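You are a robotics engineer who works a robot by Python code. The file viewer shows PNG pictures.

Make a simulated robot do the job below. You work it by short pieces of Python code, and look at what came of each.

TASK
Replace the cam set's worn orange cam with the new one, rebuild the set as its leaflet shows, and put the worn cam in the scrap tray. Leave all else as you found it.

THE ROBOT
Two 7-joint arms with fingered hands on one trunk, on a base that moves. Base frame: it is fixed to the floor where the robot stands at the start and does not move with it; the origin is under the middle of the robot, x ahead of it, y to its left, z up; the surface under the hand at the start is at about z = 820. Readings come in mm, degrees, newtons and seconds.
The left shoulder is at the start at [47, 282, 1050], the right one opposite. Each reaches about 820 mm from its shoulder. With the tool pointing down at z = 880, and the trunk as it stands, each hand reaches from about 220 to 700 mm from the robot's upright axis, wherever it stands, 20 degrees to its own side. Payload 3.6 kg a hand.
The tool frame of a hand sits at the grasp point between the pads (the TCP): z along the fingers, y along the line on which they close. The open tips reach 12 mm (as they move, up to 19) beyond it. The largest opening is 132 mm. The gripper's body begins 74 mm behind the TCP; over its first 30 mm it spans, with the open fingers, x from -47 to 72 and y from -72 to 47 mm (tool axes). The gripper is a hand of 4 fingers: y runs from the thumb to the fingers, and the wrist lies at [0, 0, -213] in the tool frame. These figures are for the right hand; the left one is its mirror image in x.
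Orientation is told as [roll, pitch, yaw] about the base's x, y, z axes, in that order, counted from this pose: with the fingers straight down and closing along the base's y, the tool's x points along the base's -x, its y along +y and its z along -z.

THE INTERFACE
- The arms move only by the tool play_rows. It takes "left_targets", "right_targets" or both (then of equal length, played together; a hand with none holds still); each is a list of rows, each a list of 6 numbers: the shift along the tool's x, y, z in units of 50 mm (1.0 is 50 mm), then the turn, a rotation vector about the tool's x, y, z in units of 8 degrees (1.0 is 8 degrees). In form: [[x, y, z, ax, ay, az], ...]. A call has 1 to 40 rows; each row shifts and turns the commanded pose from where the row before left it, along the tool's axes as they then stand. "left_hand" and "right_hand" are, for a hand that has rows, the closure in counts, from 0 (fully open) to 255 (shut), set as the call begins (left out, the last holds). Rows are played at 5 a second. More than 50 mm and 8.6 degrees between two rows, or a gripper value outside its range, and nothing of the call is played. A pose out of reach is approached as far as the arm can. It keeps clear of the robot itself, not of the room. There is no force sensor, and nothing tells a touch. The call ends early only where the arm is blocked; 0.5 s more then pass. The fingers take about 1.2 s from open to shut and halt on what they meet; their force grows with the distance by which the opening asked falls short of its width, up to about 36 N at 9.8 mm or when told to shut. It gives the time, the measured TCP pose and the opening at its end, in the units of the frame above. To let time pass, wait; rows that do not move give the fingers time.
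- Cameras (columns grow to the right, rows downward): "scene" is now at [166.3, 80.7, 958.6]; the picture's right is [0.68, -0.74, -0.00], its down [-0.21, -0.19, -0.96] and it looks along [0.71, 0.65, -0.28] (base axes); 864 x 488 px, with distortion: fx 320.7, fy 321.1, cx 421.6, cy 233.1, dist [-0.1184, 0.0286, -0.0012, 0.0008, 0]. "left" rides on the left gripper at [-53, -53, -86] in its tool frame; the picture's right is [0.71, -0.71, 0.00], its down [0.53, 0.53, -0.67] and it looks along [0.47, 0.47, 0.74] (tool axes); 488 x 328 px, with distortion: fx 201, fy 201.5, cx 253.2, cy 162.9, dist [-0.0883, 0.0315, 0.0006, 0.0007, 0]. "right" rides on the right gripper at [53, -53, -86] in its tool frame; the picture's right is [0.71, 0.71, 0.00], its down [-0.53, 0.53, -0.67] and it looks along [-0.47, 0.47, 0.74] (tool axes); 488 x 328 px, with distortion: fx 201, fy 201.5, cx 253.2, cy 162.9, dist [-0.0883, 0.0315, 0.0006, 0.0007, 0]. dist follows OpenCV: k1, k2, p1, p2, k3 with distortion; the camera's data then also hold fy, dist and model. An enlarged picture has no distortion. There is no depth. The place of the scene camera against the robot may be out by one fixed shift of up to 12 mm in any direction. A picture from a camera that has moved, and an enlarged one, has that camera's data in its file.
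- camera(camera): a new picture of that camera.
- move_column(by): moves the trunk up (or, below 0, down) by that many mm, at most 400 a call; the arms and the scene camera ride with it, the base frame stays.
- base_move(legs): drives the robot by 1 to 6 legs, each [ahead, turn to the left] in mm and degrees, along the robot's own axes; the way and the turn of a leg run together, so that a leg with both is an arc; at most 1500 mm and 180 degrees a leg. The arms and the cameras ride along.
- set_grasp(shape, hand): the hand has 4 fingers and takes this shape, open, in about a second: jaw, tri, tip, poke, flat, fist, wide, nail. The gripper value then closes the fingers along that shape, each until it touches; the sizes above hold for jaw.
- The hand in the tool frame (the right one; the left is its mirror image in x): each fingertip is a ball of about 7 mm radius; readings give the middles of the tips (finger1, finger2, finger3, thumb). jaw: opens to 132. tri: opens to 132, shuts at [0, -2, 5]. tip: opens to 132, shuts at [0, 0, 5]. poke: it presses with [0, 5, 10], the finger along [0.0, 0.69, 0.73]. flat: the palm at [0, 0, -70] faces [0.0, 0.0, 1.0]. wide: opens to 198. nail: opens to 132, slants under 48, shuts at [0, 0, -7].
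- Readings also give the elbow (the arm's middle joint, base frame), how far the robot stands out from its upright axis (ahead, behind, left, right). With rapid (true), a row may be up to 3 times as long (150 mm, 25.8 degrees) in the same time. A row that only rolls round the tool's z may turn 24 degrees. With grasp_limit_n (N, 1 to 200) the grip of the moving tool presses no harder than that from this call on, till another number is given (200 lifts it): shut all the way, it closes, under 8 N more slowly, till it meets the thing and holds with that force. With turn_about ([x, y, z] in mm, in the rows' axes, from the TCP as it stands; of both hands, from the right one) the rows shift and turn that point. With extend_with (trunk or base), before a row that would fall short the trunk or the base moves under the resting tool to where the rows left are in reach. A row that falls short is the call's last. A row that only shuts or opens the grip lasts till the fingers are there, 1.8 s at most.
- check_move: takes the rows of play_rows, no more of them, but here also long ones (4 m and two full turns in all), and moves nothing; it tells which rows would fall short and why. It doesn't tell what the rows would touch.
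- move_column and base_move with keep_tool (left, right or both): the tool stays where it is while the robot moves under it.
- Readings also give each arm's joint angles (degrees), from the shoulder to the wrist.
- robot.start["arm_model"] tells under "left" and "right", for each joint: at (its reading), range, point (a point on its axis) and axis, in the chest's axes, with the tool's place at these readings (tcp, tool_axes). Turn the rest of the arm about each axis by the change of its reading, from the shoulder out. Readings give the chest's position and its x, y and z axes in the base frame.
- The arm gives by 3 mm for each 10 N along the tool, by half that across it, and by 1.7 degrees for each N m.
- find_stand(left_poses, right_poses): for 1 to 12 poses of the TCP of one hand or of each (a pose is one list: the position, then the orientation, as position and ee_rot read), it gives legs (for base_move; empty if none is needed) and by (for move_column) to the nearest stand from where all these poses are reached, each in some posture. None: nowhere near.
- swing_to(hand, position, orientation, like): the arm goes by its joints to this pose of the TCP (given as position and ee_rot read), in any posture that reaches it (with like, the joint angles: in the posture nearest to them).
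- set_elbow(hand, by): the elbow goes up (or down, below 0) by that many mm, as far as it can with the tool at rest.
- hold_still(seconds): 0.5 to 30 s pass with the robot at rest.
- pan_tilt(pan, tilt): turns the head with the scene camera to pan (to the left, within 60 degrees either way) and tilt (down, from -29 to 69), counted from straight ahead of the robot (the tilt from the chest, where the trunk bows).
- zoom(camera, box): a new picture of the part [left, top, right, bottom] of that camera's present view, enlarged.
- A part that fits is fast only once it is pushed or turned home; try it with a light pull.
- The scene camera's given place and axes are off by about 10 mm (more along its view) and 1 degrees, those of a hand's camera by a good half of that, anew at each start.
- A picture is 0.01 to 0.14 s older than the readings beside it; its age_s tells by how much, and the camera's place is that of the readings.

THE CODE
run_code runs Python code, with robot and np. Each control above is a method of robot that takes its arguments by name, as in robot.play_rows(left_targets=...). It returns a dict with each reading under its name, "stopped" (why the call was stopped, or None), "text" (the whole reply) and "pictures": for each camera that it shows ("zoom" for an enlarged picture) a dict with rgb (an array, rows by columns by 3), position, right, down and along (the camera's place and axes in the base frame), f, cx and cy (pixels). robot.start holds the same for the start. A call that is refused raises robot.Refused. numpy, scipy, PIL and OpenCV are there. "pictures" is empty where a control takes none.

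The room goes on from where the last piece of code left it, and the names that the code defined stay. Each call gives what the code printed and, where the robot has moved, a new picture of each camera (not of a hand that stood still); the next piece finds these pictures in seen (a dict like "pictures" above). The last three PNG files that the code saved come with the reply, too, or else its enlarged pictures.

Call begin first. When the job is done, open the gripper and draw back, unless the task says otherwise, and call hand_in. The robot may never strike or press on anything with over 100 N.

Request:
begin()

```text
The code runs in /workdir/runs/start0.
clock: 0.0
left_position: [300.8, 413.2, 1038.5]
left_ee_rot: [0.0, 0.0, 0.0]
left_finger_gap: 132.2
left_shape: jaw
left_fingertips: [[-72.9, -0.8, 5.7], [-0.4, 74.4, 5.5], [72.7, -0.1, 5.1], [-0.3, -72.5, 5.3]]
left_joint angles: [32.8, 116.5, -2.6, 120.4, -54.3, 98.2, -54.2]
left_elbow: [59.9, 558.5, 1196.0]
right_position: [418.3, -14.7, 1025.8]
right_ee_rot: [0.0, 0.1, 0.1]
right_finger_gap: 131.6
right_shape: jaw
right_fingertips: [[72.4, -0.5, 4.7], [-0.3, 72.6, 5.1], [-72.4, 0.1, 4.5], [-0.2, -72.9, 4.7]]
right_joint angles: [99.2, 24.1, -48.4, 86.7, 95.4, -115.2, -4.6]
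right_elbow: [366.9, -271.2, 1113.7]
trunk travel left (down, up): [-325.0, 351.0]
robot x, y, heading: [-4.5, -0.4, -0.1]
stands out: [499.0, 250.0, 637.0, 351.0]
chest position: [16.9, 0.2, 1049.1]
chest axes: [[0.9969, 0.0, -0.0787], [0.0, 1.0, -0.0001], [0.0787, 0.0001, 0.9969]]
head pan, tilt: [42.5, 16.3]
at 0 s; pictures: scene, right, left
```

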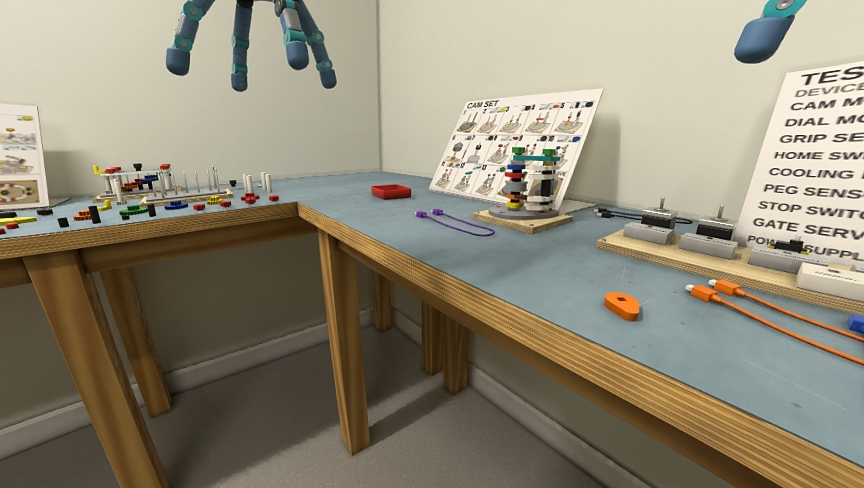

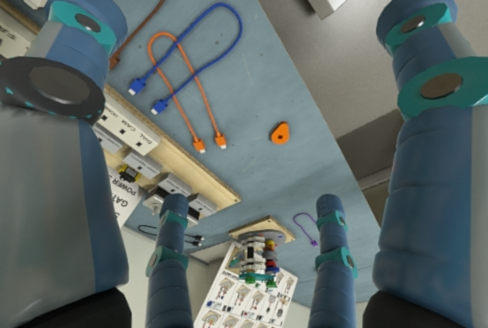

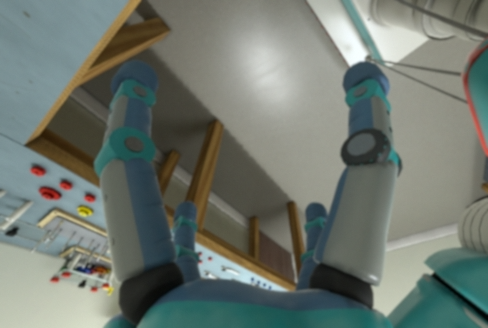

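```python
from PIL import Image
import json
print(robot.start.keys())
print(robot.start['arm_model'])
for k,v in robot.start['pictures'].items(): print(k,{a:b for a,b in v.items() if a!='rgb'})
def Z(cam,box,name):
    r=robot.zoom(camera=cam,box=box); p=r['pictures']['zoom']; Image.fromarray(p['rgb']).save(name+'.png'); return p
a=Z('scene',[420,80,620,240],'a')
b=Z('scene',[470,135,590,235],'b')
print(a['rgb'].shape,{k:v for k,v in a.items() if k!='rgb'})
```

```text
dict_keys(['stopped', 'text', 'clock', 'left_position', 'left_ee_rot', 'left_finger_gap', 'left_shape', 'left_fingertips', 'left_joint angles', 'left_elbow', 'right_position', 'right_ee_rot', 'right_finger_gap', 'right_shape', 'right_fingertips', 'right_joint angles', 'right_elbow', 'trunk travel left (down, up)', 'robot x, y, heading', 'stands out', 'chest position', 'chest axes', 'head pan, tilt', 'pictures', 'arm_model'])
{'left': {'at': [32.83, 116.46, -2.57, 120.39, -54.26, 98.19, -54.16], 'range': [[-66.0, 170.0], [-23.0, 147.0], [-147.0, 147.0], [2.0, 144.0], [-164.0, 164.0], [-115.0, 115.0], [-172.0, 172.0]], 'point': [[19.1, 214.5, 1.5], [30.0, 281.6, 4.5], [21.7, 366.1, 43.9], [27.8, 559.1, 150.0], [111.0, 526.3, 186.7], [265.5, 412.9, 226.8], [269.8, 412.9, 172.0]], 'axis': [[0.0002, -0.9553, -0.2956], [0.8399, -0.1602, 0.5186], [0.0877, -0.9028, -0.421], [0.4975, 0.4058, -0.7667], [-0.7887, 0.5795, -0.2052], [0.5836, 0.8107, 0.046], [-0.0786, 0.0, 0.9969]], 'slides': [False, False, False, False, False, False, False], 'tcp': [282.2, 412.9, 14.6], 'tool_axes': [[-0.9969, -0.0001, -0.0786], [-0.0001, 1.0, 0.0], [0.0786, 0.0, -0.9969]]}, 'right': {'at': [99.21, 24.13, -48.41, 86.7, 95.42, -115.2, -4.61], 'range': [[-66.0, 170.0], [-23.0, 147.0], [-147.0, 147.0], [2.0, 144.0], [-164.0, 164.0], [-115.0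, 115.0], [-172.0, 172.0]], 'point': [[19.1, -214.6, 1.4], [38.9, -275.8, 23.7], [130.6, -282.2, 41.3], [344.1, -270.7, 94.7], [376.2, -191.1, 139.2], [383.9, -14.5, 223.5], [388.2, -14.5, 168.7]], 'axis': [[-0.0002, -0.9554, 0.2955], [0.1608, -0.2917, -0.9429], [0.9797, -0.0685, 0.1882], [-0.1996, -0.4152, 0.8876], [0.0391, 0.9017, 0.4306], [0.9936, -0.0809, 0.0791], [0.0794, 0.0004, -0.9968]], 'slides': [False, False, False, False, False, False, False], 'tcp': [400.8, -14.5, 11.3], 'tool_axes': [[-0.9968, 0.0006, -0.0794], [0.0006, 1.0, 0.0004], [0.0794, 0.0004, -0.9968]]}}
scene {'position': array([166.3,  80.7, 958.6]), 'right': array([ 6.754e-01, -7.375e-01, -5.000e-04]), 'down': array([-0.2072, -0.1891, -0.9599]), 'along': array([ 0.7078,  0.6483, -0.2805]), 'f': 320.7, 'cx': 421.6, 'cy': 233.1, 'fy': 321.1, 'dist': array([-0.1184,  0.0286, -0.0012,  0.0008,  0.    ]), 'model': 'radial', 'age_s': 0.039}
right {'position': array([ 366.6,  -66.7, 1112.1]), 'right': array([-0.7066,  0.7076,  0.001 ]), 'down': array([0.5265, 0.5248, 0.6689]), 'along': array([ 0.4728,  0.4732, -0.7434]), 'f': 201.0, 'cx': 253.2, 'cy': 162.9, 'fy': 201.5, 'dist': array([-0.0883,  0.0315,  0.0006,  0.0007,  0.    ]), 'model': 'radial', 'age_s': 0.052}
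left {'position': array([ 352.8,  361.3, 1124.1]), 'right': array([-7.070e-01, -7.072e-01, -7.000e-04]), 'down': array([-0.5265,  0.5257,  0.6683]), 'along': array([-0.4722,  0.4729, -0.744 ]), 'f': 201.0, 'cx': 253.2, 'cy': 162.9, 'fy': 201.5, 'dist': array([-0.0883,  0.0315,  0.0006,  0.0007,  0.    ]), 'model': 'radial', 'age_s': 0.039}
(486, 864, 3) {'position': array([166.3,  80.7, 958.6]), 'right': array([ 6.754e-01, -7.375e-01, -5.000e-04]), 'down': array([-0.2072, -0.1891, -0.9599]), 'along': array([ 0.7078,  0.6483, -0.2805]), 'f': 913.0, 'cx': 132.2, 'cy': 465.3, 'age_s': 0.039}
at 0 s; pictures: a.png, b.png
```

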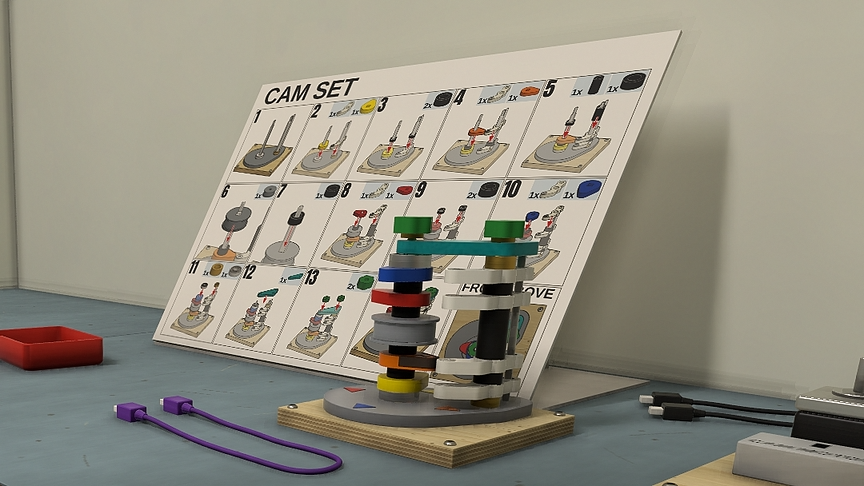

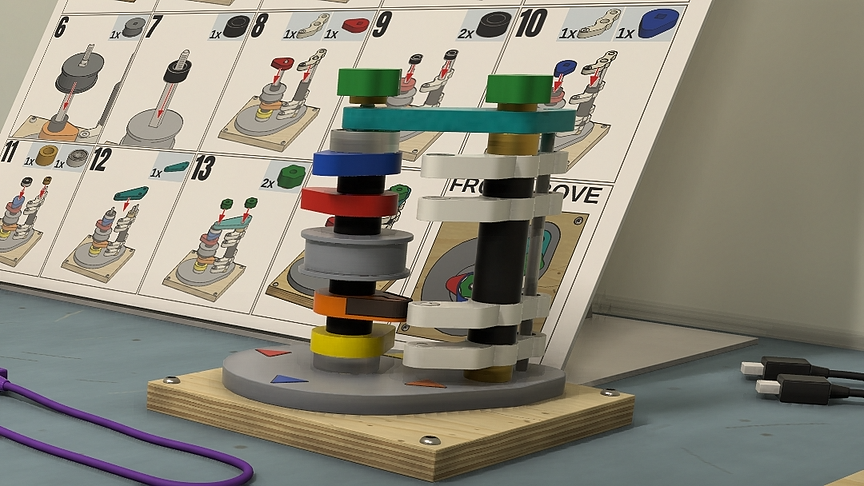

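```python
import cv2
from scipy.spatial.transform import Rotation as Rot
np.set_printoptions(precision=2,suppress=True,linewidth=160)
def ray(p,u,v):
    if p.get('dist') is not None:
        K=np.array([[p['f'],0,p['cx']],[0,p.get('fy',p['f']),p['cy']],[0,0,1]])
        x,y=cv2.undistortPointsIter(np.array([[[u,v]]],float),K,np.array(p['dist'],float),None,None,(3,50,1e-9))[0,0]
    else:
        x,y=(u-p['cx'])/p['f'],(v-p['cy'])/p['f']
    d=p['along']+x*p['right']+y*p['down']
    return np.array(p['position'],float),d/np.linalg.norm(d)
def onz(p,u,v,z):
    o,d=ray(p,u,v); return o+d*(z-o[2])/d[2]
def proj(p,X):
    X=np.atleast_2d(np.array(X,float))-p['position']
    c=np.stack([X@p['right'],X@p['down'],X@p['along']],1)
    if p.get('dist') is not None:
        K=np.array([[p['f'],0,p['cx']],[0,p.get('fy',p['f']),p['cy']],[0,0,1]])
        return cv2.projectPoints(c,np.zeros(3),np.zeros(3),K,np.array(p['dist'],float))[0][:,0].squeeze()
    return (c[:,:2]/c[:,2:]*p['f']+[p['cx'],p['cy']]).squeeze()
def tri(obs):
    A=np.zeros((3,3));B=np.zeros(3)
    for p,u,v in obs:
        o,d=ray(p,u,v);M=np.eye(3)-np.outer(d,d);A+=M;B+=M@o
    X=np.linalg.solve(A,B)
    return X,[np.linalg.norm(np.cross(X-ray(p,u,v)[0],ray(p,u,v)[1])) for p,u,v in obs]
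s=robot.start['pictures']['scene']
for n,uv in dict(cam=(622,312),tray=(391,196),corner=(534,233),c2=(473,218),c3=(572,220),leafL=(430,190),edge1=(300,205),edge2=(863,470),edge3=(0,240)).items(): print(n,onz(s,*uv,820))
r=robot.start['pictures']['right']
print(tri([(s,622,300),(r,280,134)]))
a=Z('scene',[450,88,530,148],'a')
b=Z('scene',[520,88,610,148],'b')
c=Z('scene',[425,135,515,200],'c')
```

```text
cam [453.55 110.37 820.  ]
tray [712.53 687.17 820.  ]
corner [634.6  271.55 820.  ]
c2 [652.83 397.95 820.  ]
c3 [765.49 254.21 820.  ]
leafL [855.74 679.55 820.  ]
edge1 [497.14 756.25 820.  ]
edge2 [369.16  -0.92 820.  ]
edge3 [ 24.7  873.27 820.  ]
(array([473.89, 110.73, 818.91]), [np.float64(4.807141208410817), np.float64(4.807141208410656)])
at 0 s; pictures: a.png, b.png, c.png
```

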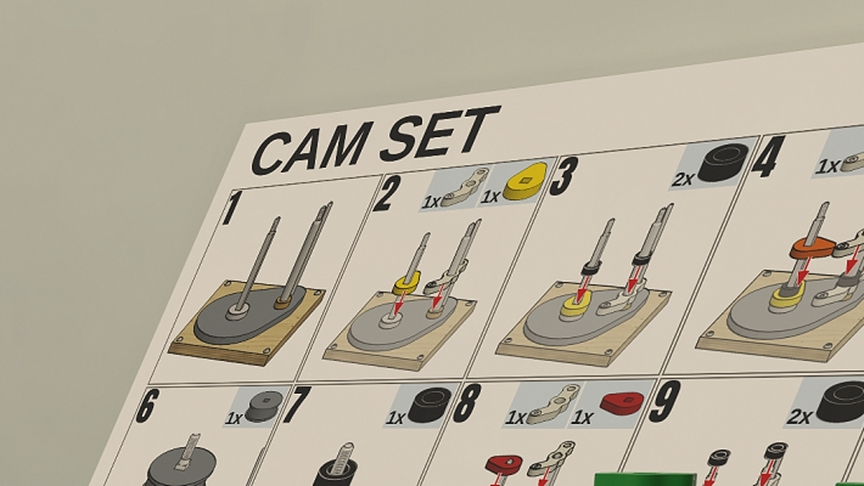

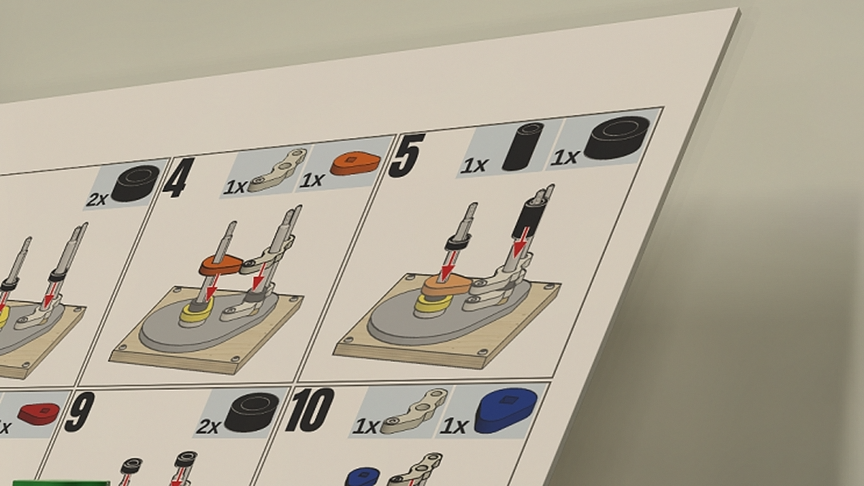

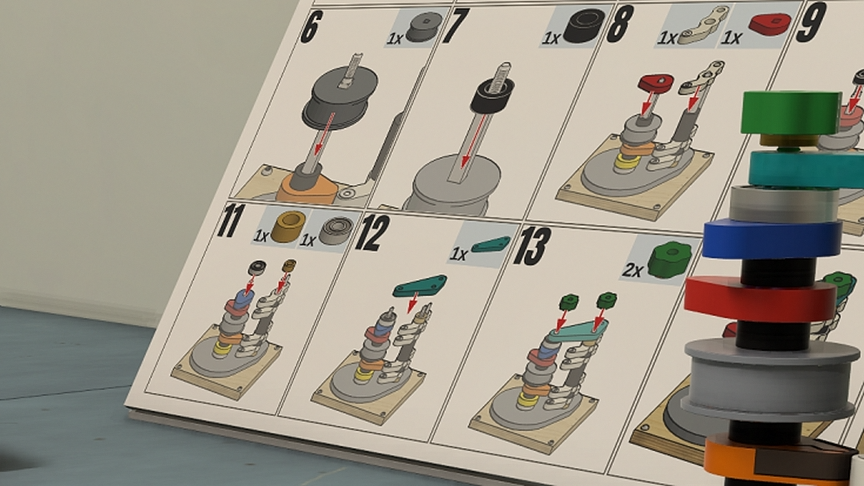

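```python
def cam(c,name=None):
    p=robot.camera(camera=c)['pictures'][c]
    if name: Image.fromarray(p['rgb']).save(name+'.png')
    return p
r=robot.pan_tilt(pan=0,tilt=20); p1=cam('scene','a')
r=robot.pan_tilt(pan=-50,tilt=25); p2=cam('scene','b')
r=robot.pan_tilt(pan=30,tilt=65); p3=cam('scene','c')
print(r['text'])
for p in (p1,p2,p3): print(p['position'],p['along'])
```

```text
clock: 5.0
left_position: [300.4, 412.2, 1036.9]
left_ee_rot: [0.0, 0.1, 0.0]
left_finger_gap: 132.2
left_shape: jaw
left_fingertips: [[-72.9, -0.8, 5.7], [-0.4, 74.4, 5.5], [72.7, -0.1, 5.1], [-0.3, -72.5, 5.3]]
left_joint angles: [32.6, 116.3, -2.4, 120.4, -54.4, 98.2, -54.1]
left_elbow: [59.9, 558.5, 1196.0]
right_position: [418.8, -14.4, 1025.6]
right_ee_rot: [0.0, 0.1, 0.1]
right_finger_gap: 131.6
right_shape: jaw
right_fingertips: [[72.4, -0.5, 4.7], [-0.3, 72.6, 5.1], [-72.4, 0.1, 4.5], [-0.2, -72.9, 4.7]]
right_joint angles: [99.2, 24.1, -48.4, 86.6, 95.4, -115.2, -4.7]
right_elbow: [368.6, -269.6, 1111.7]
trunk travel left (down, up): [-325.0, 351.0]
robot x, y, heading: [-4.5, -0.4, -0.1]
stands out: [499.0, 250.0, 637.0, 351.0]
chest position: [16.9, 0.2, 1049.1]
chest axes: [[0.9969, 0.0, -0.0787], [0.0, 1.0, -0.0001], [0.0787, 0.0001, 0.9969]]
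head pan, tilt: [29.9, 65.0]
[196.8  -0.  950.9] [ 0.94 -0.   -0.34]
[153.2 -89.3 940.6] [ 0.58 -0.69 -0.42]
[140.7  36.1 871.9] [ 0.37  0.21 -0.91]
at 5 s; pictures: scene, a.png, b.png, c.png
```

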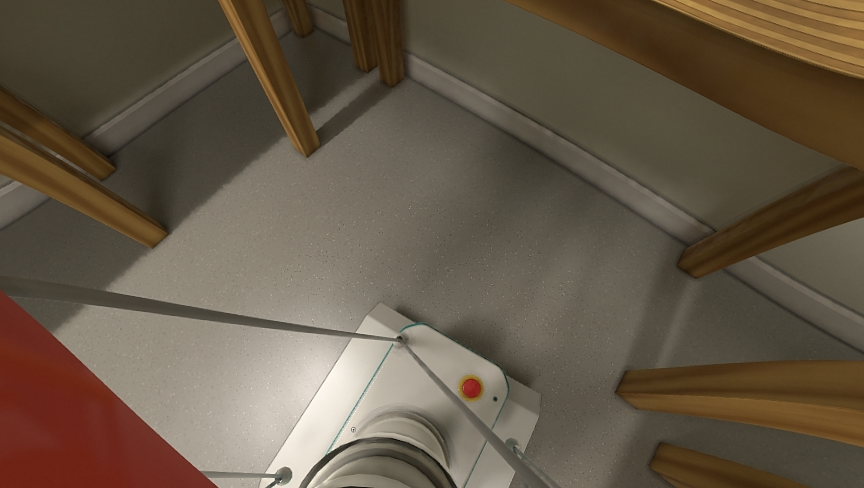

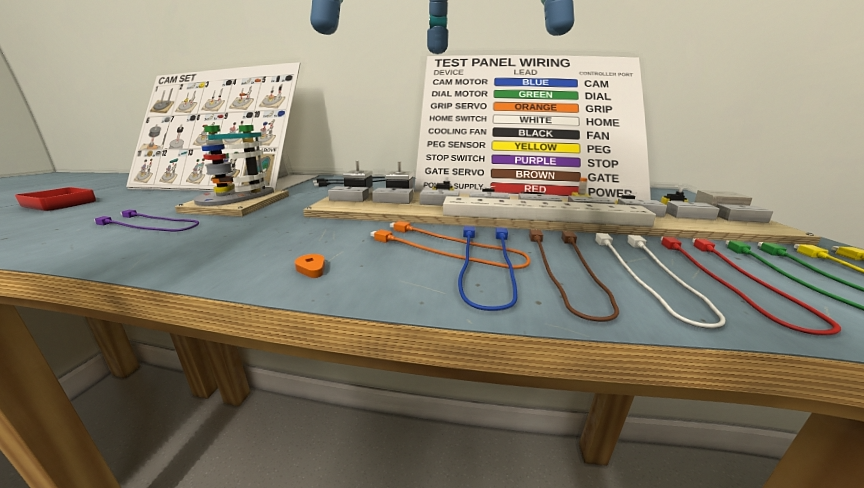

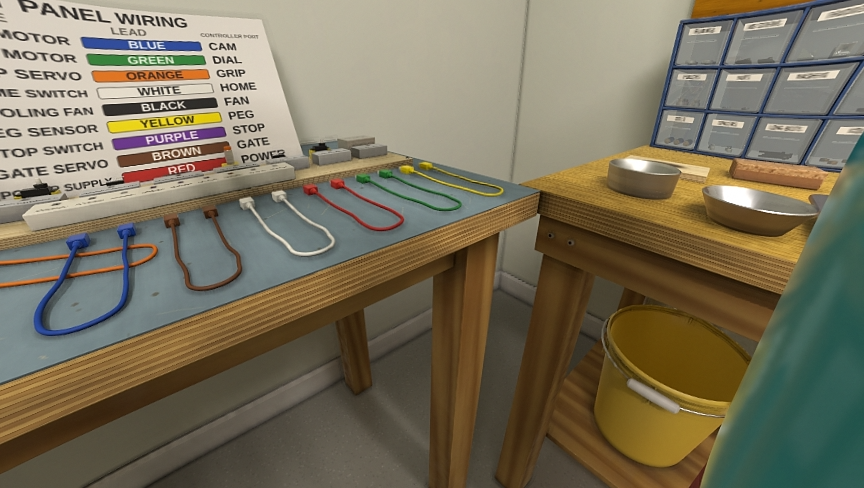

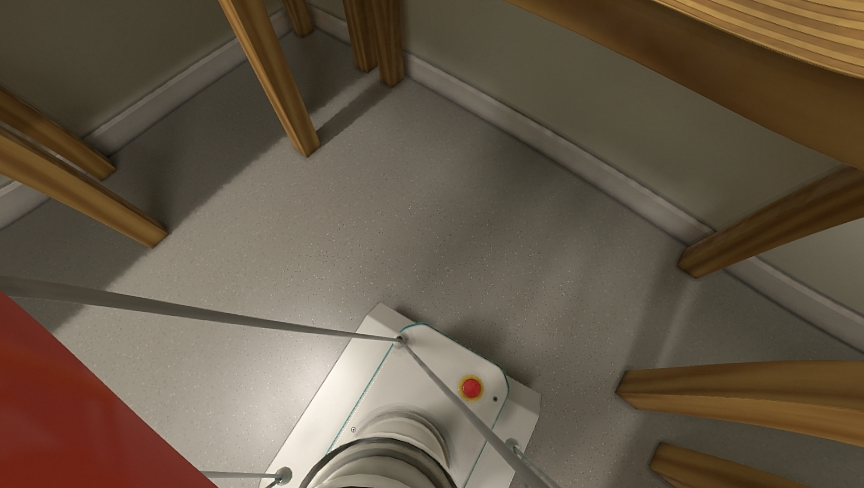

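```python
for n,uv in dict(leg1=(308,155),leg2=(155,247),legR=(620,395),legR2=(690,275),legB=(392,85)).items(): print(n,onz(p3,*uv,0))
for uv in [(381,303),(540,395)]: print('base',onz(p3,*uv,250))
for uv in [(0,268),(300,302),(600,337),(863,362)]: print('edge',onz(p1,*uv,820))
for uv in [(0,385),(300,270),(538,190)]: print('edge',onz(p2,*uv,820))
print(tri([(s,622,297),(p1,310,259),(robot.start['pictures']['right'],280,136)]))
print(tri([(s,518,148),(p1,212,126)]))
print(tri([(s,534,233),(p1,241,215)]))
r=robot.pan_tilt(pan=60,tilt=25); p4=cam('scene','a')
r=robot.move_column(by=200);print(r['text'])
r=robot.pan_tilt(pan=30,tilt=30); p5=cam('scene','b')
print(p5['position'],p5['along'])
```

```text
leg1 [554.55 729.33   0.  ]
leg2 [ 25.29 951.22  -0.  ]
legR [ 348.17 -433.79    0.  ]
legR2 [ 777.67 -541.04    0.  ]
legB [992.07 661.4    0.  ]
base [221.42 174.49 250.  ]
base [ 219.41 -163.93  250.  ]
edge [451.2  425.92 820.  ]
edge [403.06  92.51 820.  ]
edge [ 359.53 -115.61  820.  ]
edge [ 329.78 -263.33  820.  ]
edge [361.91 -30.93 820.  ]
edge [ 346.17 -182.25  820.  ]
edge [ 289.12 -483.09  820.  ]
(array([475.78, 110.54, 821.96]), [np.float64(5.193481714083826), np.float64(2.380897855232438), np.float64(3.591028468296333)])
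(array([765.1 , 372.97, 945.69]), [np.float64(0.5791551612151999), np.float64(0.5791551612150678)])
(array([657.86, 281.04, 813.  ]), [np.float64(0.11232339856284217), np.float64(0.11232339856299287)])
clock: 9.5
left_position: [301.5, 412.5, 1236.9]
left_ee_rot: [0.0, 0.1, 0.0]
left_finger_gap: 132.2
left_shape: jaw
left_fingertips: [[-72.9, -0.8, 5.7], [-0.4, 74.4, 5.5], [72.7, -0.1, 5.1], [-0.3, -72.5, 5.3]]
left_joint angles: [8.2, 123.1, 12.2, 116.1, -51.5, 91.8, -59.4]
left_elbow: [40.8, 541.7, 1424.1]
right_position: [419.8, -14.7, 1224.8]
right_ee_rot: [0.0, 0.2, 0.1]
right_finger_gap: 131.6
right_shape: jaw
right_fingertips: [[72.4, -0.5, 4.7], [-0.3, 72.6, 5.1], [-72.4, 0.1, 4.5], [-0.2, -72.9, 4.7]]
right_joint angles: [95.6, 22.4, -48.5, 82.8, 93.8, -115.3, -8.2]
right_elbow: [352.2, -268.4, 1314.9]
trunk travel left (down, up): [-525.0, 151.0]
robot x, y, heading: [-4.5, -0.4, -0.1]
stands out: [499.0, 250.0, 618.0, 350.0]
chest position: [3.0, 1.0, 1245.0]
chest axes: [[1.0, 0.0, -0.0079], [0.0, 1.0, -0.0001], [0.0079, 0.0001, 1.0]]
head pan, tilt: [51.5, 25.0]
[ 174.7   57.  1132.7] [ 0.75  0.43 -0.5 ]
at 11 s; pictures: scene, right, left, a.png, b.png
```

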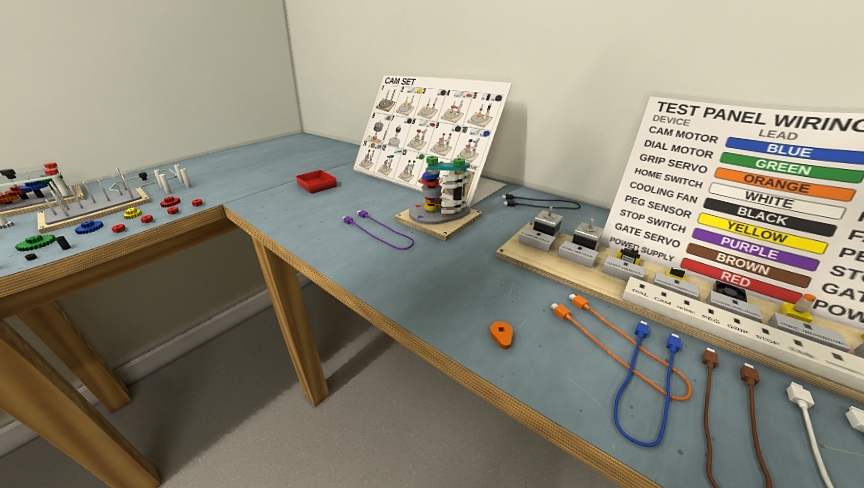

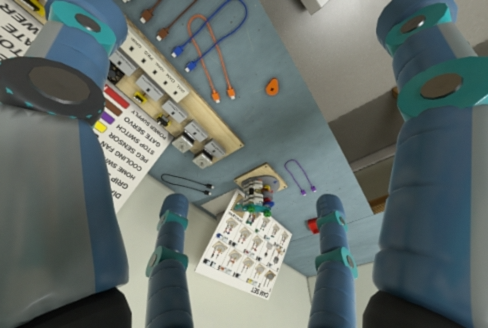

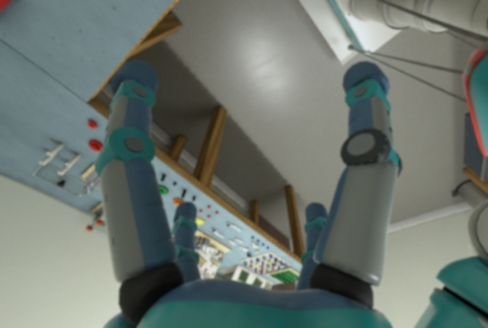

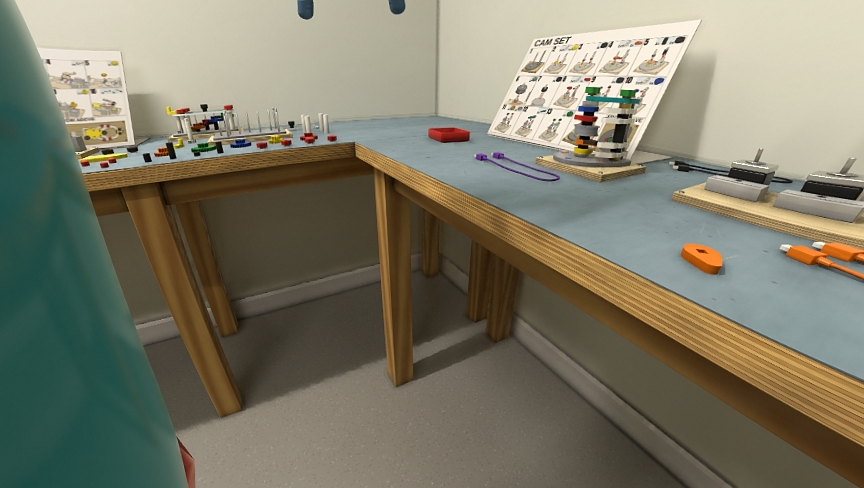

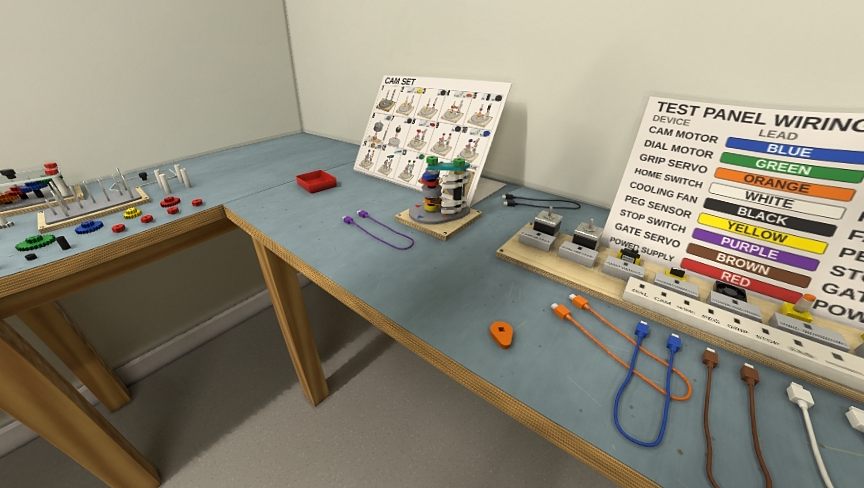

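```python
def st(r,keys=('clock','stopped','robot x, y, heading','right_position','right_ee_rot','right_finger_gap','right_joint angles','left_position','left_ee_rot','chest position')):
    print({k:r.get(k) for k in keys})
r=robot.base_move(legs=[[0,68],[500,0],[0,-78]]); st(r)
r=robot.pan_tilt(pan=0,tilt=30)
```

```text
{'clock': 20.8, 'stopped': None, 'robot x, y, heading': [194.4, 491.5, -10.8], 'right_position': [602.9, 399.4, 1225.6], 'right_ee_rot': [0.0, 0.1, -10.7], 'right_finger_gap': 131.6, 'right_joint angles': [95.6, 22.5, -48.4, 82.9, 93.8, -115.4, -8.2], 'left_position': [567.6, 841.7, 1238.9], 'left_ee_rot': [0.0, 0.1, -10.7], 'chest position': [197.6, 492.0, 1245.3]}
at 22 s; pictures: scene, right, left
```

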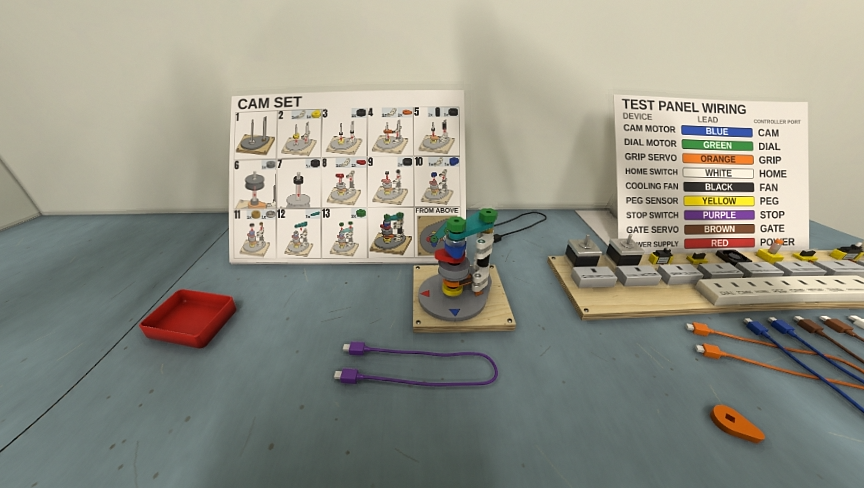

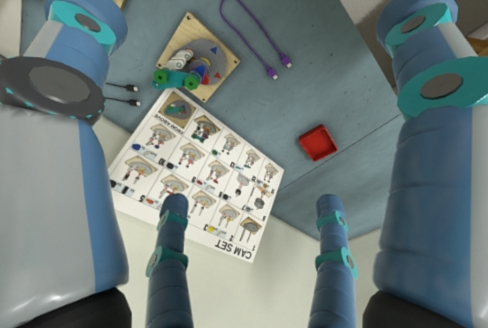

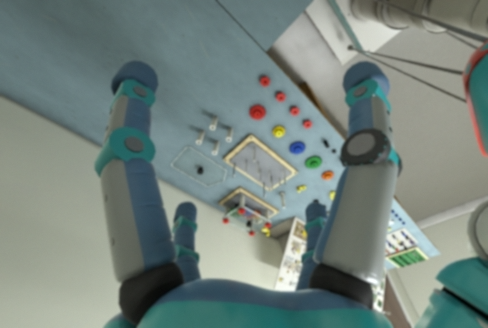

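```python
S0=seen['scene'];R0=seen['right']
A1=Z('scene',[385,200,540,335],'a')
A2=Z('right',[145,40,235,130],'b')
A3=Z('right',[150,85,205,130],'c')
```

```text
at 22 s; pictures: a.png, b.png, c.png
```

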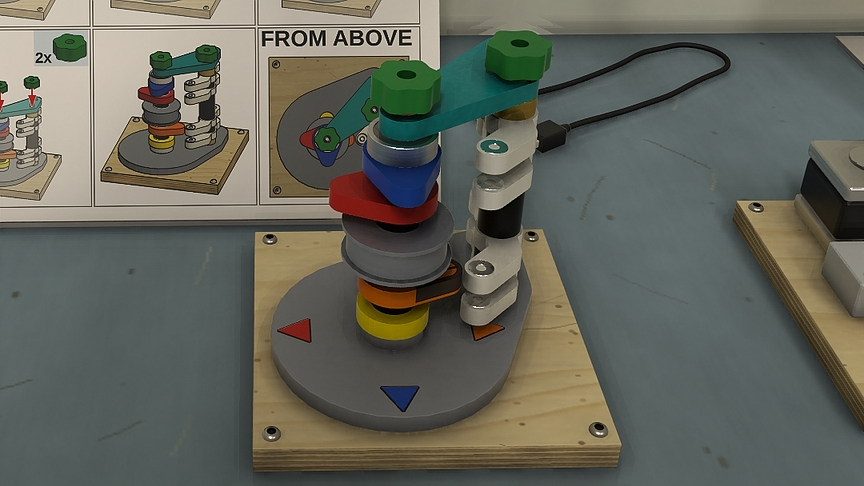

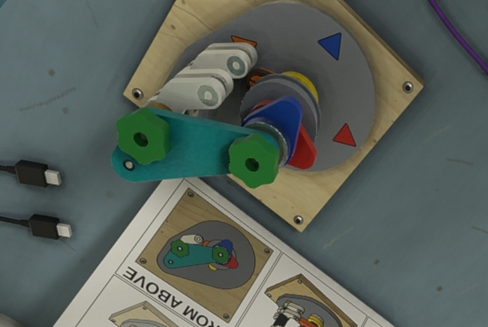

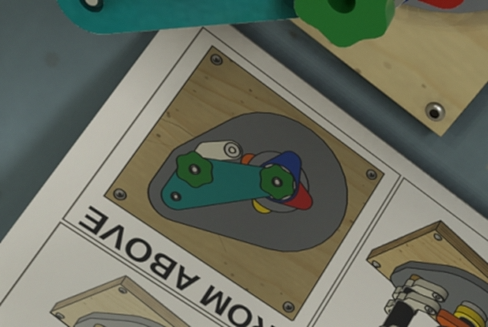

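```python
Z('scene',[228,105,328,161],'a')
Z('scene',[320,102,466,160],'b')
Z('scene',[228,155,328,211],'c');
```

```text
at 22 s; pictures: a.png, b.png, c.png
```

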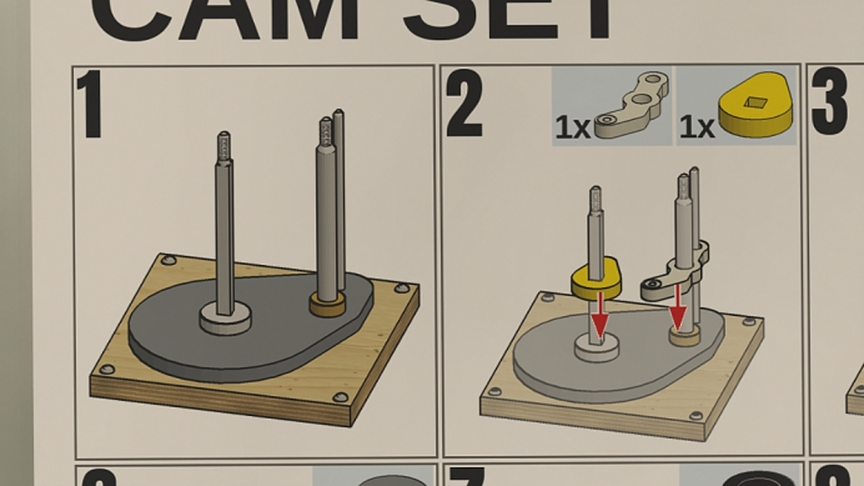

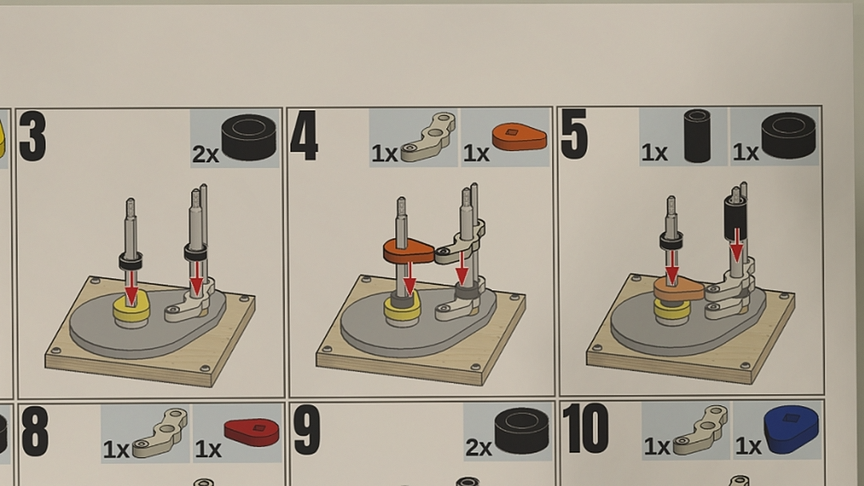

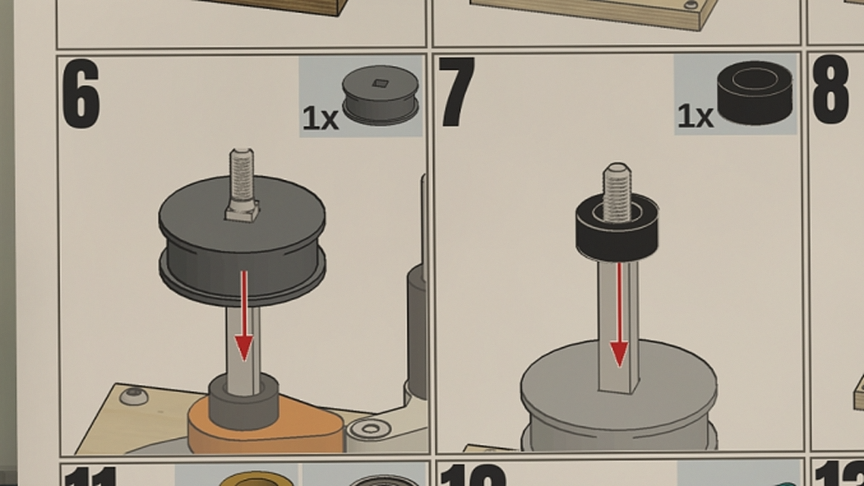

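```python
Z('scene',[320,152,466,210],'a')
Z('scene',[226,205,326,261],'b')
Z('scene',[318,203,418,259],'c');
```

```text
at 22 s; pictures: a.png, b.png, c.png
```

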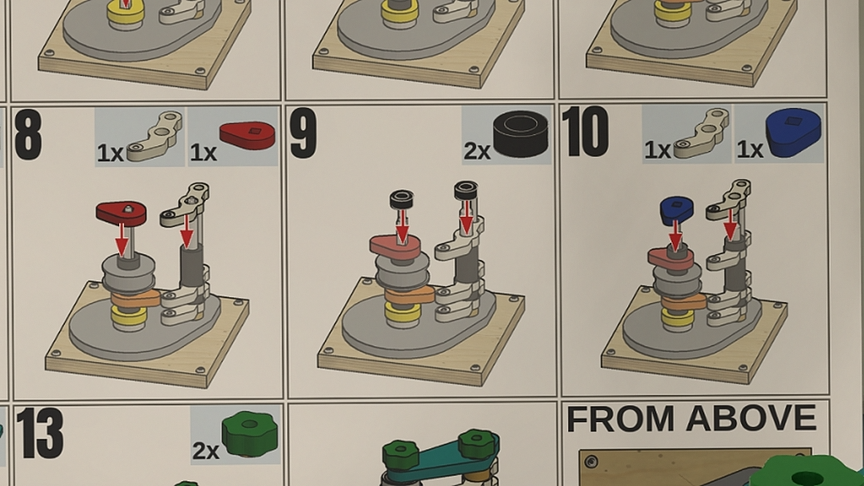

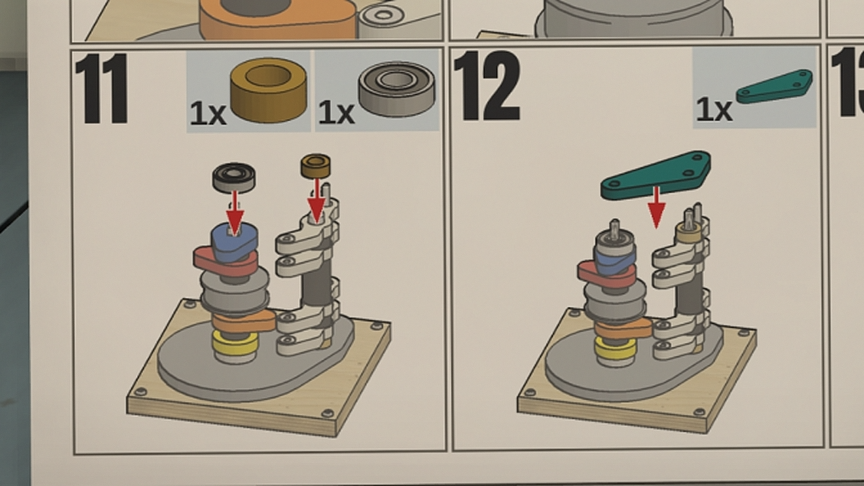

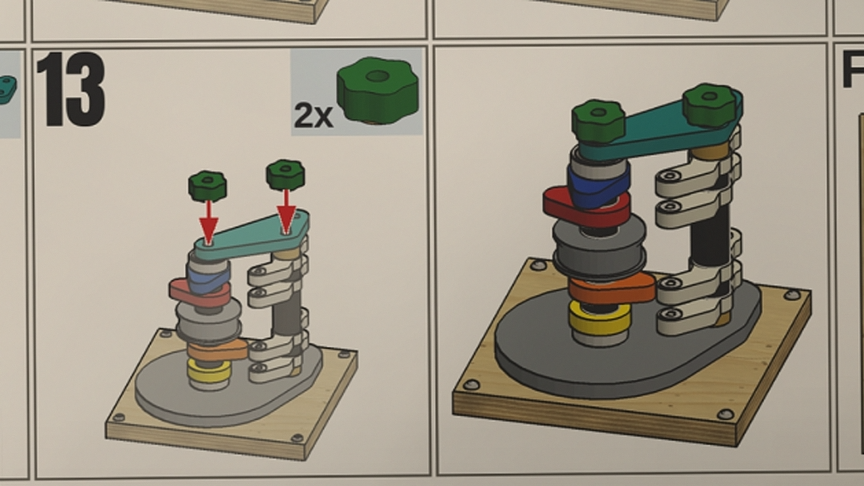

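```python
D=np.diag([-1.,1,-1])
def Rm(rpy): return Rot.from_euler('xyz',rpy,degrees=True).as_matrix()@D
def rpy(R): return Rot.from_matrix(R@D).as_euler('xyz',degrees=True)
r=robot.move_column(by=-150); st(r)
r=robot.pan_tilt(pan=-5,tilt=12); st(r)
S1=cam('scene')
c=proj(S1,[765,373,885]);print(c,S1['position'])
B1=Z('scene',[c[0]-100,c[1]-70,c[0]+130,c[1]+75],'a')
```

```text
{'clock': 24.5, 'stopped': None, 'robot x, y, heading': [194.4, 491.5, -10.8], 'right_position': [602.7, 400.2, 1077.2], 'right_ee_rot': [0.0, 0.1, -10.7], 'right_finger_gap': 131.6, 'right_joint angles': [98.1, 23.7, -48.4, 85.1, 95.1, -115.4, -6.1], 'left_position': [567.6, 840.6, 1088.5], 'left_ee_rot': [0.0, 0.0, -10.8], 'chest position': [205.5, 490.3, 1095.8]}
{'clock': 25.7, 'stopped': None, 'robot x, y, heading': [194.4, 491.5, -10.8], 'right_position': [603.8, 401.1, 1075.6], 'right_ee_rot': [0.0, 0.1, -10.7], 'right_finger_gap': 131.6, 'right_joint angles': [98.0, 23.6, -48.4, 85.1, 95.0, -115.3, -6.1], 'left_position': [567.4, 841.0, 1087.2], 'left_ee_rot': [0.0, 0.1, -10.8], 'chest position': [205.8, 490.3, 1095.7]}
[396.42 271.43] [ 386.2  446.4 1016.3]
at 26 s; pictures: scene, right, left, a.png
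```

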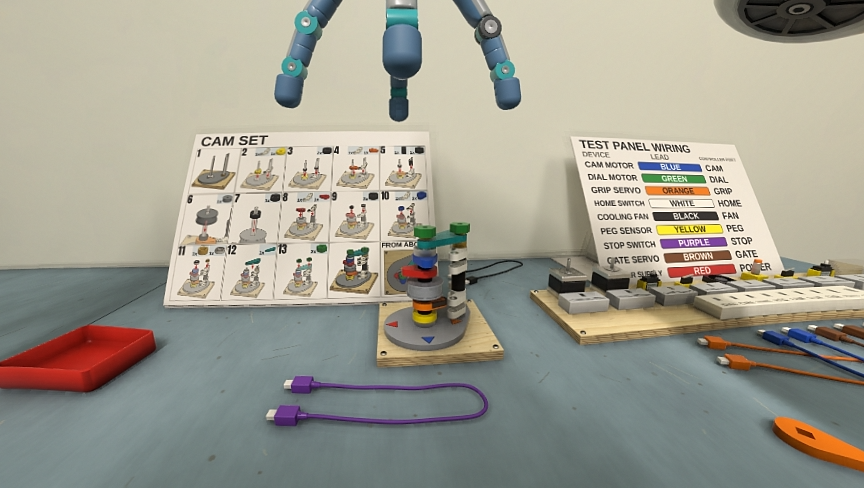

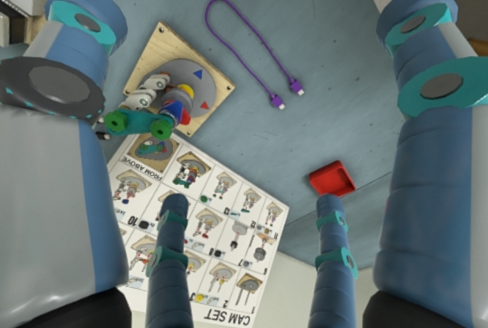

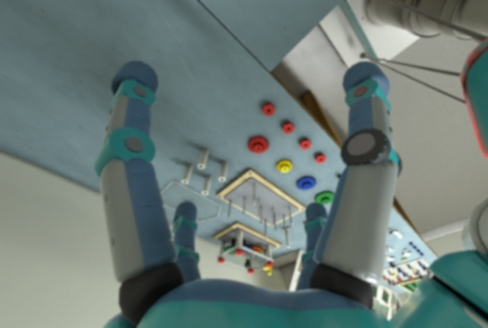

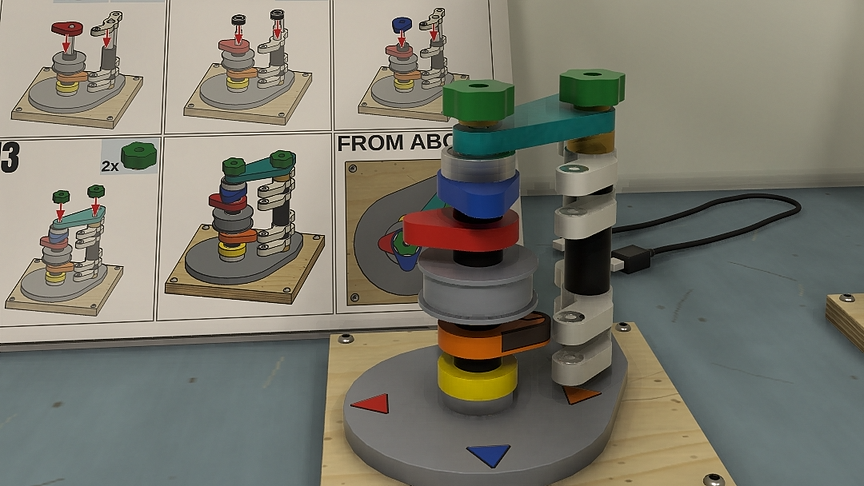

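```python
R1=seen['right']
print('nut1',tri([(A1,406,74),(B1,479,83),(A2,252,163)]))
print('nut2',tri([(A1,519,43),(B1,592,73),(A2,140,140)]))
print('nut1 hand',tri([(R1,160,129),(A2,252,163)]))
print('leaf TL',tri([(S0,231,92),(S1,195,133)]),'TR',tri([(S0,464,91),(S1,429,131)]))
print('leaf BL',tri([(S0,229,263),(S1,164,307)]))
print('screwFL',tri([(A1,272,432),(A2,407,88)]),'FR',tri([(A1,598,428),(B1,714,479)]),'BL',tri([(A1,269,238),(B1,346,338),(A2,298,219)]),'BR',tri([(A1,531,236),(B1,624,326),(A2,138,93)]))
last={}
def upd(r):
    global last
    last=r; return r
def pose(h='right'):
    return np.array(last[h+'_position'],float),Rm(last[h+'_ee_rot'])
def mkrows(p0,R0,way,step=40,astep=8,roll=22):
    rows=[];p,R=np.array(p0,float),R0.copy()
    for w in way:
        p1,R1_=np.array(w[0],float),w[1]
        s_=w[2] if len(w)>2 else step
        rv=Rot.from_matrix(R.T@R1_).as_rotvec(); ang=np.degrees(np.linalg.norm(rv))
        n=int(max(1,np.ceil(np.linalg.norm(p1-p)/s_-1e-9),np.ceil(ang/astep-1e-9)))
        dR=Rot.from_rotvec(rv/n).as_matrix(); dp=(p1-p)/n
        for i in range(n):
            rows.append(list(R.T@dp/50)+list(np.degrees(rv/n)/8)); R=R@dR; p=p+dp
    return [[float(x) for x in r] for r in rows]
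r=upd(robot.hold_still(seconds=0.5))
print(r['text'])
```

```text
nut1 (array([717.2 , 345.24, 948.69]), [np.float64(4.46167548769914), np.float64(4.287762088457424), np.float64(8.498392991209005)])
nut2 (array([740.79, 293.54, 945.3 ]), [np.float64(4.8500561925089), np.float64(5.109732792740173), np.float64(9.519536396622444)])
nut1 hand (array([708.96, 337.92, 960.28]), [np.float64(0.11769964365855506), np.float64(0.11769964365853869)])
leaf TL (array([1045.16,  688.94, 1080.4 ]), [np.float64(0.3701570825412538), np.float64(0.37015708254094876)]) TR (array([ 942.28,  276.95, 1075.3 ]), [np.float64(0.15280528310666405), np.float64(0.15280528310670752)])
leaf BL (array([879.58, 707.12, 817.07]), [np.float64(1.779024022936895), np.float64(1.7790240229369885)])
screwFL (array([671.78, 400.67, 829.29]), [np.float64(5.832246445249888), np.float64(5.8322464452499325)]) FR (array([652.55, 290.17, 831.35]), [np.float64(0.2672575812778718), np.float64(0.26725758127782745)]) BL (array([794.2 , 381.55, 827.04]), [np.float64(4.023233833832226), np.float64(3.658116109877477), np.float64(7.59526908658818)]) BR (array([776.31, 260.35, 825.17]), [np.float64(5.16639086703933), np.float64(5.2947159097938306), np.float64(10.210336955229938)])
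clock: 26.2
left_position: [567.4, 840.9, 1087.2]
left_ee_rot: [0.0, 0.1, -10.8]
left_finger_gap: 132.2
left_shape: jaw
left_fingertips: [[-72.9, -0.8, 5.7], [-0.4, 74.4, 5.5], [72.7, -0.1, 5.1], [-0.3, -72.5, 5.3]]
left_joint angles: [16.1, 117.7, 11.4, 118.1, -53.9, 97.0, -55.1]
left_elbow: [351.4, 1026.9, 1249.6]
right_position: [603.8, 401.1, 1075.5]
right_ee_rot: [0.0, 0.1, -10.7]
right_finger_gap: 131.6
right_shape: jaw
right_fingertips: [[72.4, -0.5, 4.7], [-0.3, 72.6, 5.1], [-72.4, 0.1, 4.5], [-0.2, -72.9, 4.7]]
right_joint angles: [98.0, 23.6, -48.4, 85.1, 95.0, -115.3, -6.1]
right_elbow: [503.5, 163.9, 1165.1]
trunk travel left (down, up): [-372.0, 303.0]
robot x, y, heading: [194.4, 491.5, -10.8]
stands out: [499.0, 255.0, 633.0, 351.0]
chest position: [205.8, 490.3, 1095.7]
chest axes: [[0.9814, -0.1851, -0.0515], [0.1854, 0.9827, -0.0001], [0.0506, -0.0095, 0.9987]]
head pan, tilt: [-5.0, 12.0]
at 26 s; pictures: scene
```

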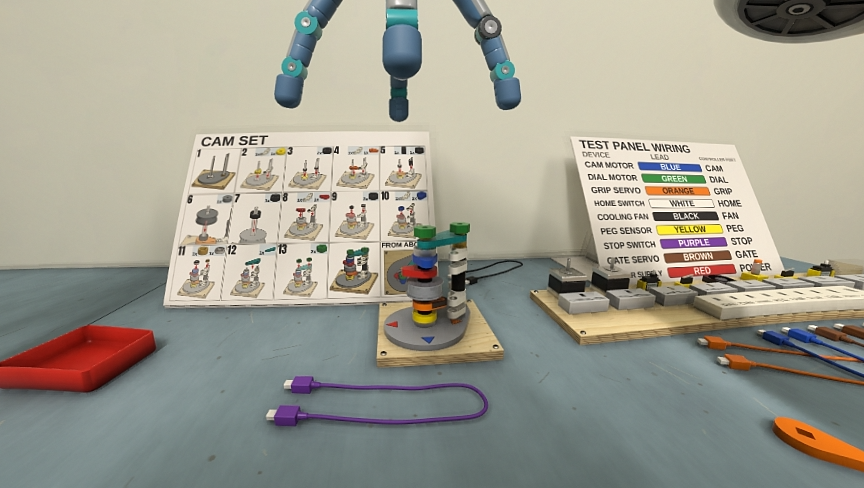

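```python
def go(p=None,yaw=None,R=None,hand=None,step=40,h='right',via=(),astep=8,**kw):
    p0,R0_=pose(h)
    if p is None: p=p0
    if R is None: R=Rm([0,0,yaw]) if yaw is not None else R0_
    rows=mkrows(p0,R0_,list(via)+[(p,R)],step,astep)
    for i in range(0,len(rows),40):
        a={h+'_targets':rows[i:i+40]}
        if hand is not None: a[h+'_hand']=hand
        r=upd(robot.play_rows(**a,**kw))
        if r['stopped']: print('STOPPED',r['stopped']); break
    return r
def ps(h='right'):
    print('t',last['clock'],'p',last[h+'_position'],'rot',last[h+'_ee_rot'],'gap',last[h+'_finger_gap'],'j',last[h+'_joint angles'])
r=go([712,340,1040],yaw=-10);ps()
print(r['text'])
```

```text
t 27.5 p [711.9, 338.9, 1039.1] rot [0.1, 0.2, -10.2] gap 131.6 j [103.0, 26.2, -66.8, 59.7, 97.0, -102.5, -34.2]
clock: 27.5
left_position: [567.4, 841.0, 1086.9]
left_ee_rot: [0.0, 0.1, -10.8]
left_finger_gap: 132.2
left_shape: jaw
left_fingertips: [[-72.9, -0.8, 5.7], [-0.4, 74.4, 5.5], [72.7, -0.1, 5.1], [-0.3, -72.5, 5.3]]
left_joint angles: [16.0, 117.5, 11.2, 118.4, -54.1, 96.7, -55.0]
left_elbow: [351.7, 1031.4, 1253.2]
right_position: [711.9, 338.9, 1039.1]
right_ee_rot: [0.1, 0.2, -10.2]
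right_finger_gap: 131.6
right_shape: jaw
right_fingertips: [[72.4, -0.5, 4.7], [-0.3, 72.6, 5.1], [-72.4, 0.1, 4.5], [-0.2, -72.9, 4.7]]
right_joint angles: [103.0, 26.2, -66.8, 59.7, 97.0, -102.5, -34.2]
right_elbow: [495.6, 161.4, 1189.0]
right joints allow a turn about the tool's z of: [210.0, -130.0]
trunk travel left (down, up): [-372.0, 303.0]
robot x, y, heading: [194.4, 491.5, -10.8]
stands out: [617.0, 252.0, 633.0, 352.0]
chest position: [206.1, 490.9, 1097.7]
chest axes: [[0.9814, -0.1851, -0.0506], [0.1853, 0.9827, -0.0001], [0.0498, -0.0093, 0.9987]]
head pan, tilt: [-5.0, 12.0]
at 27 s; pictures: scene, right
```

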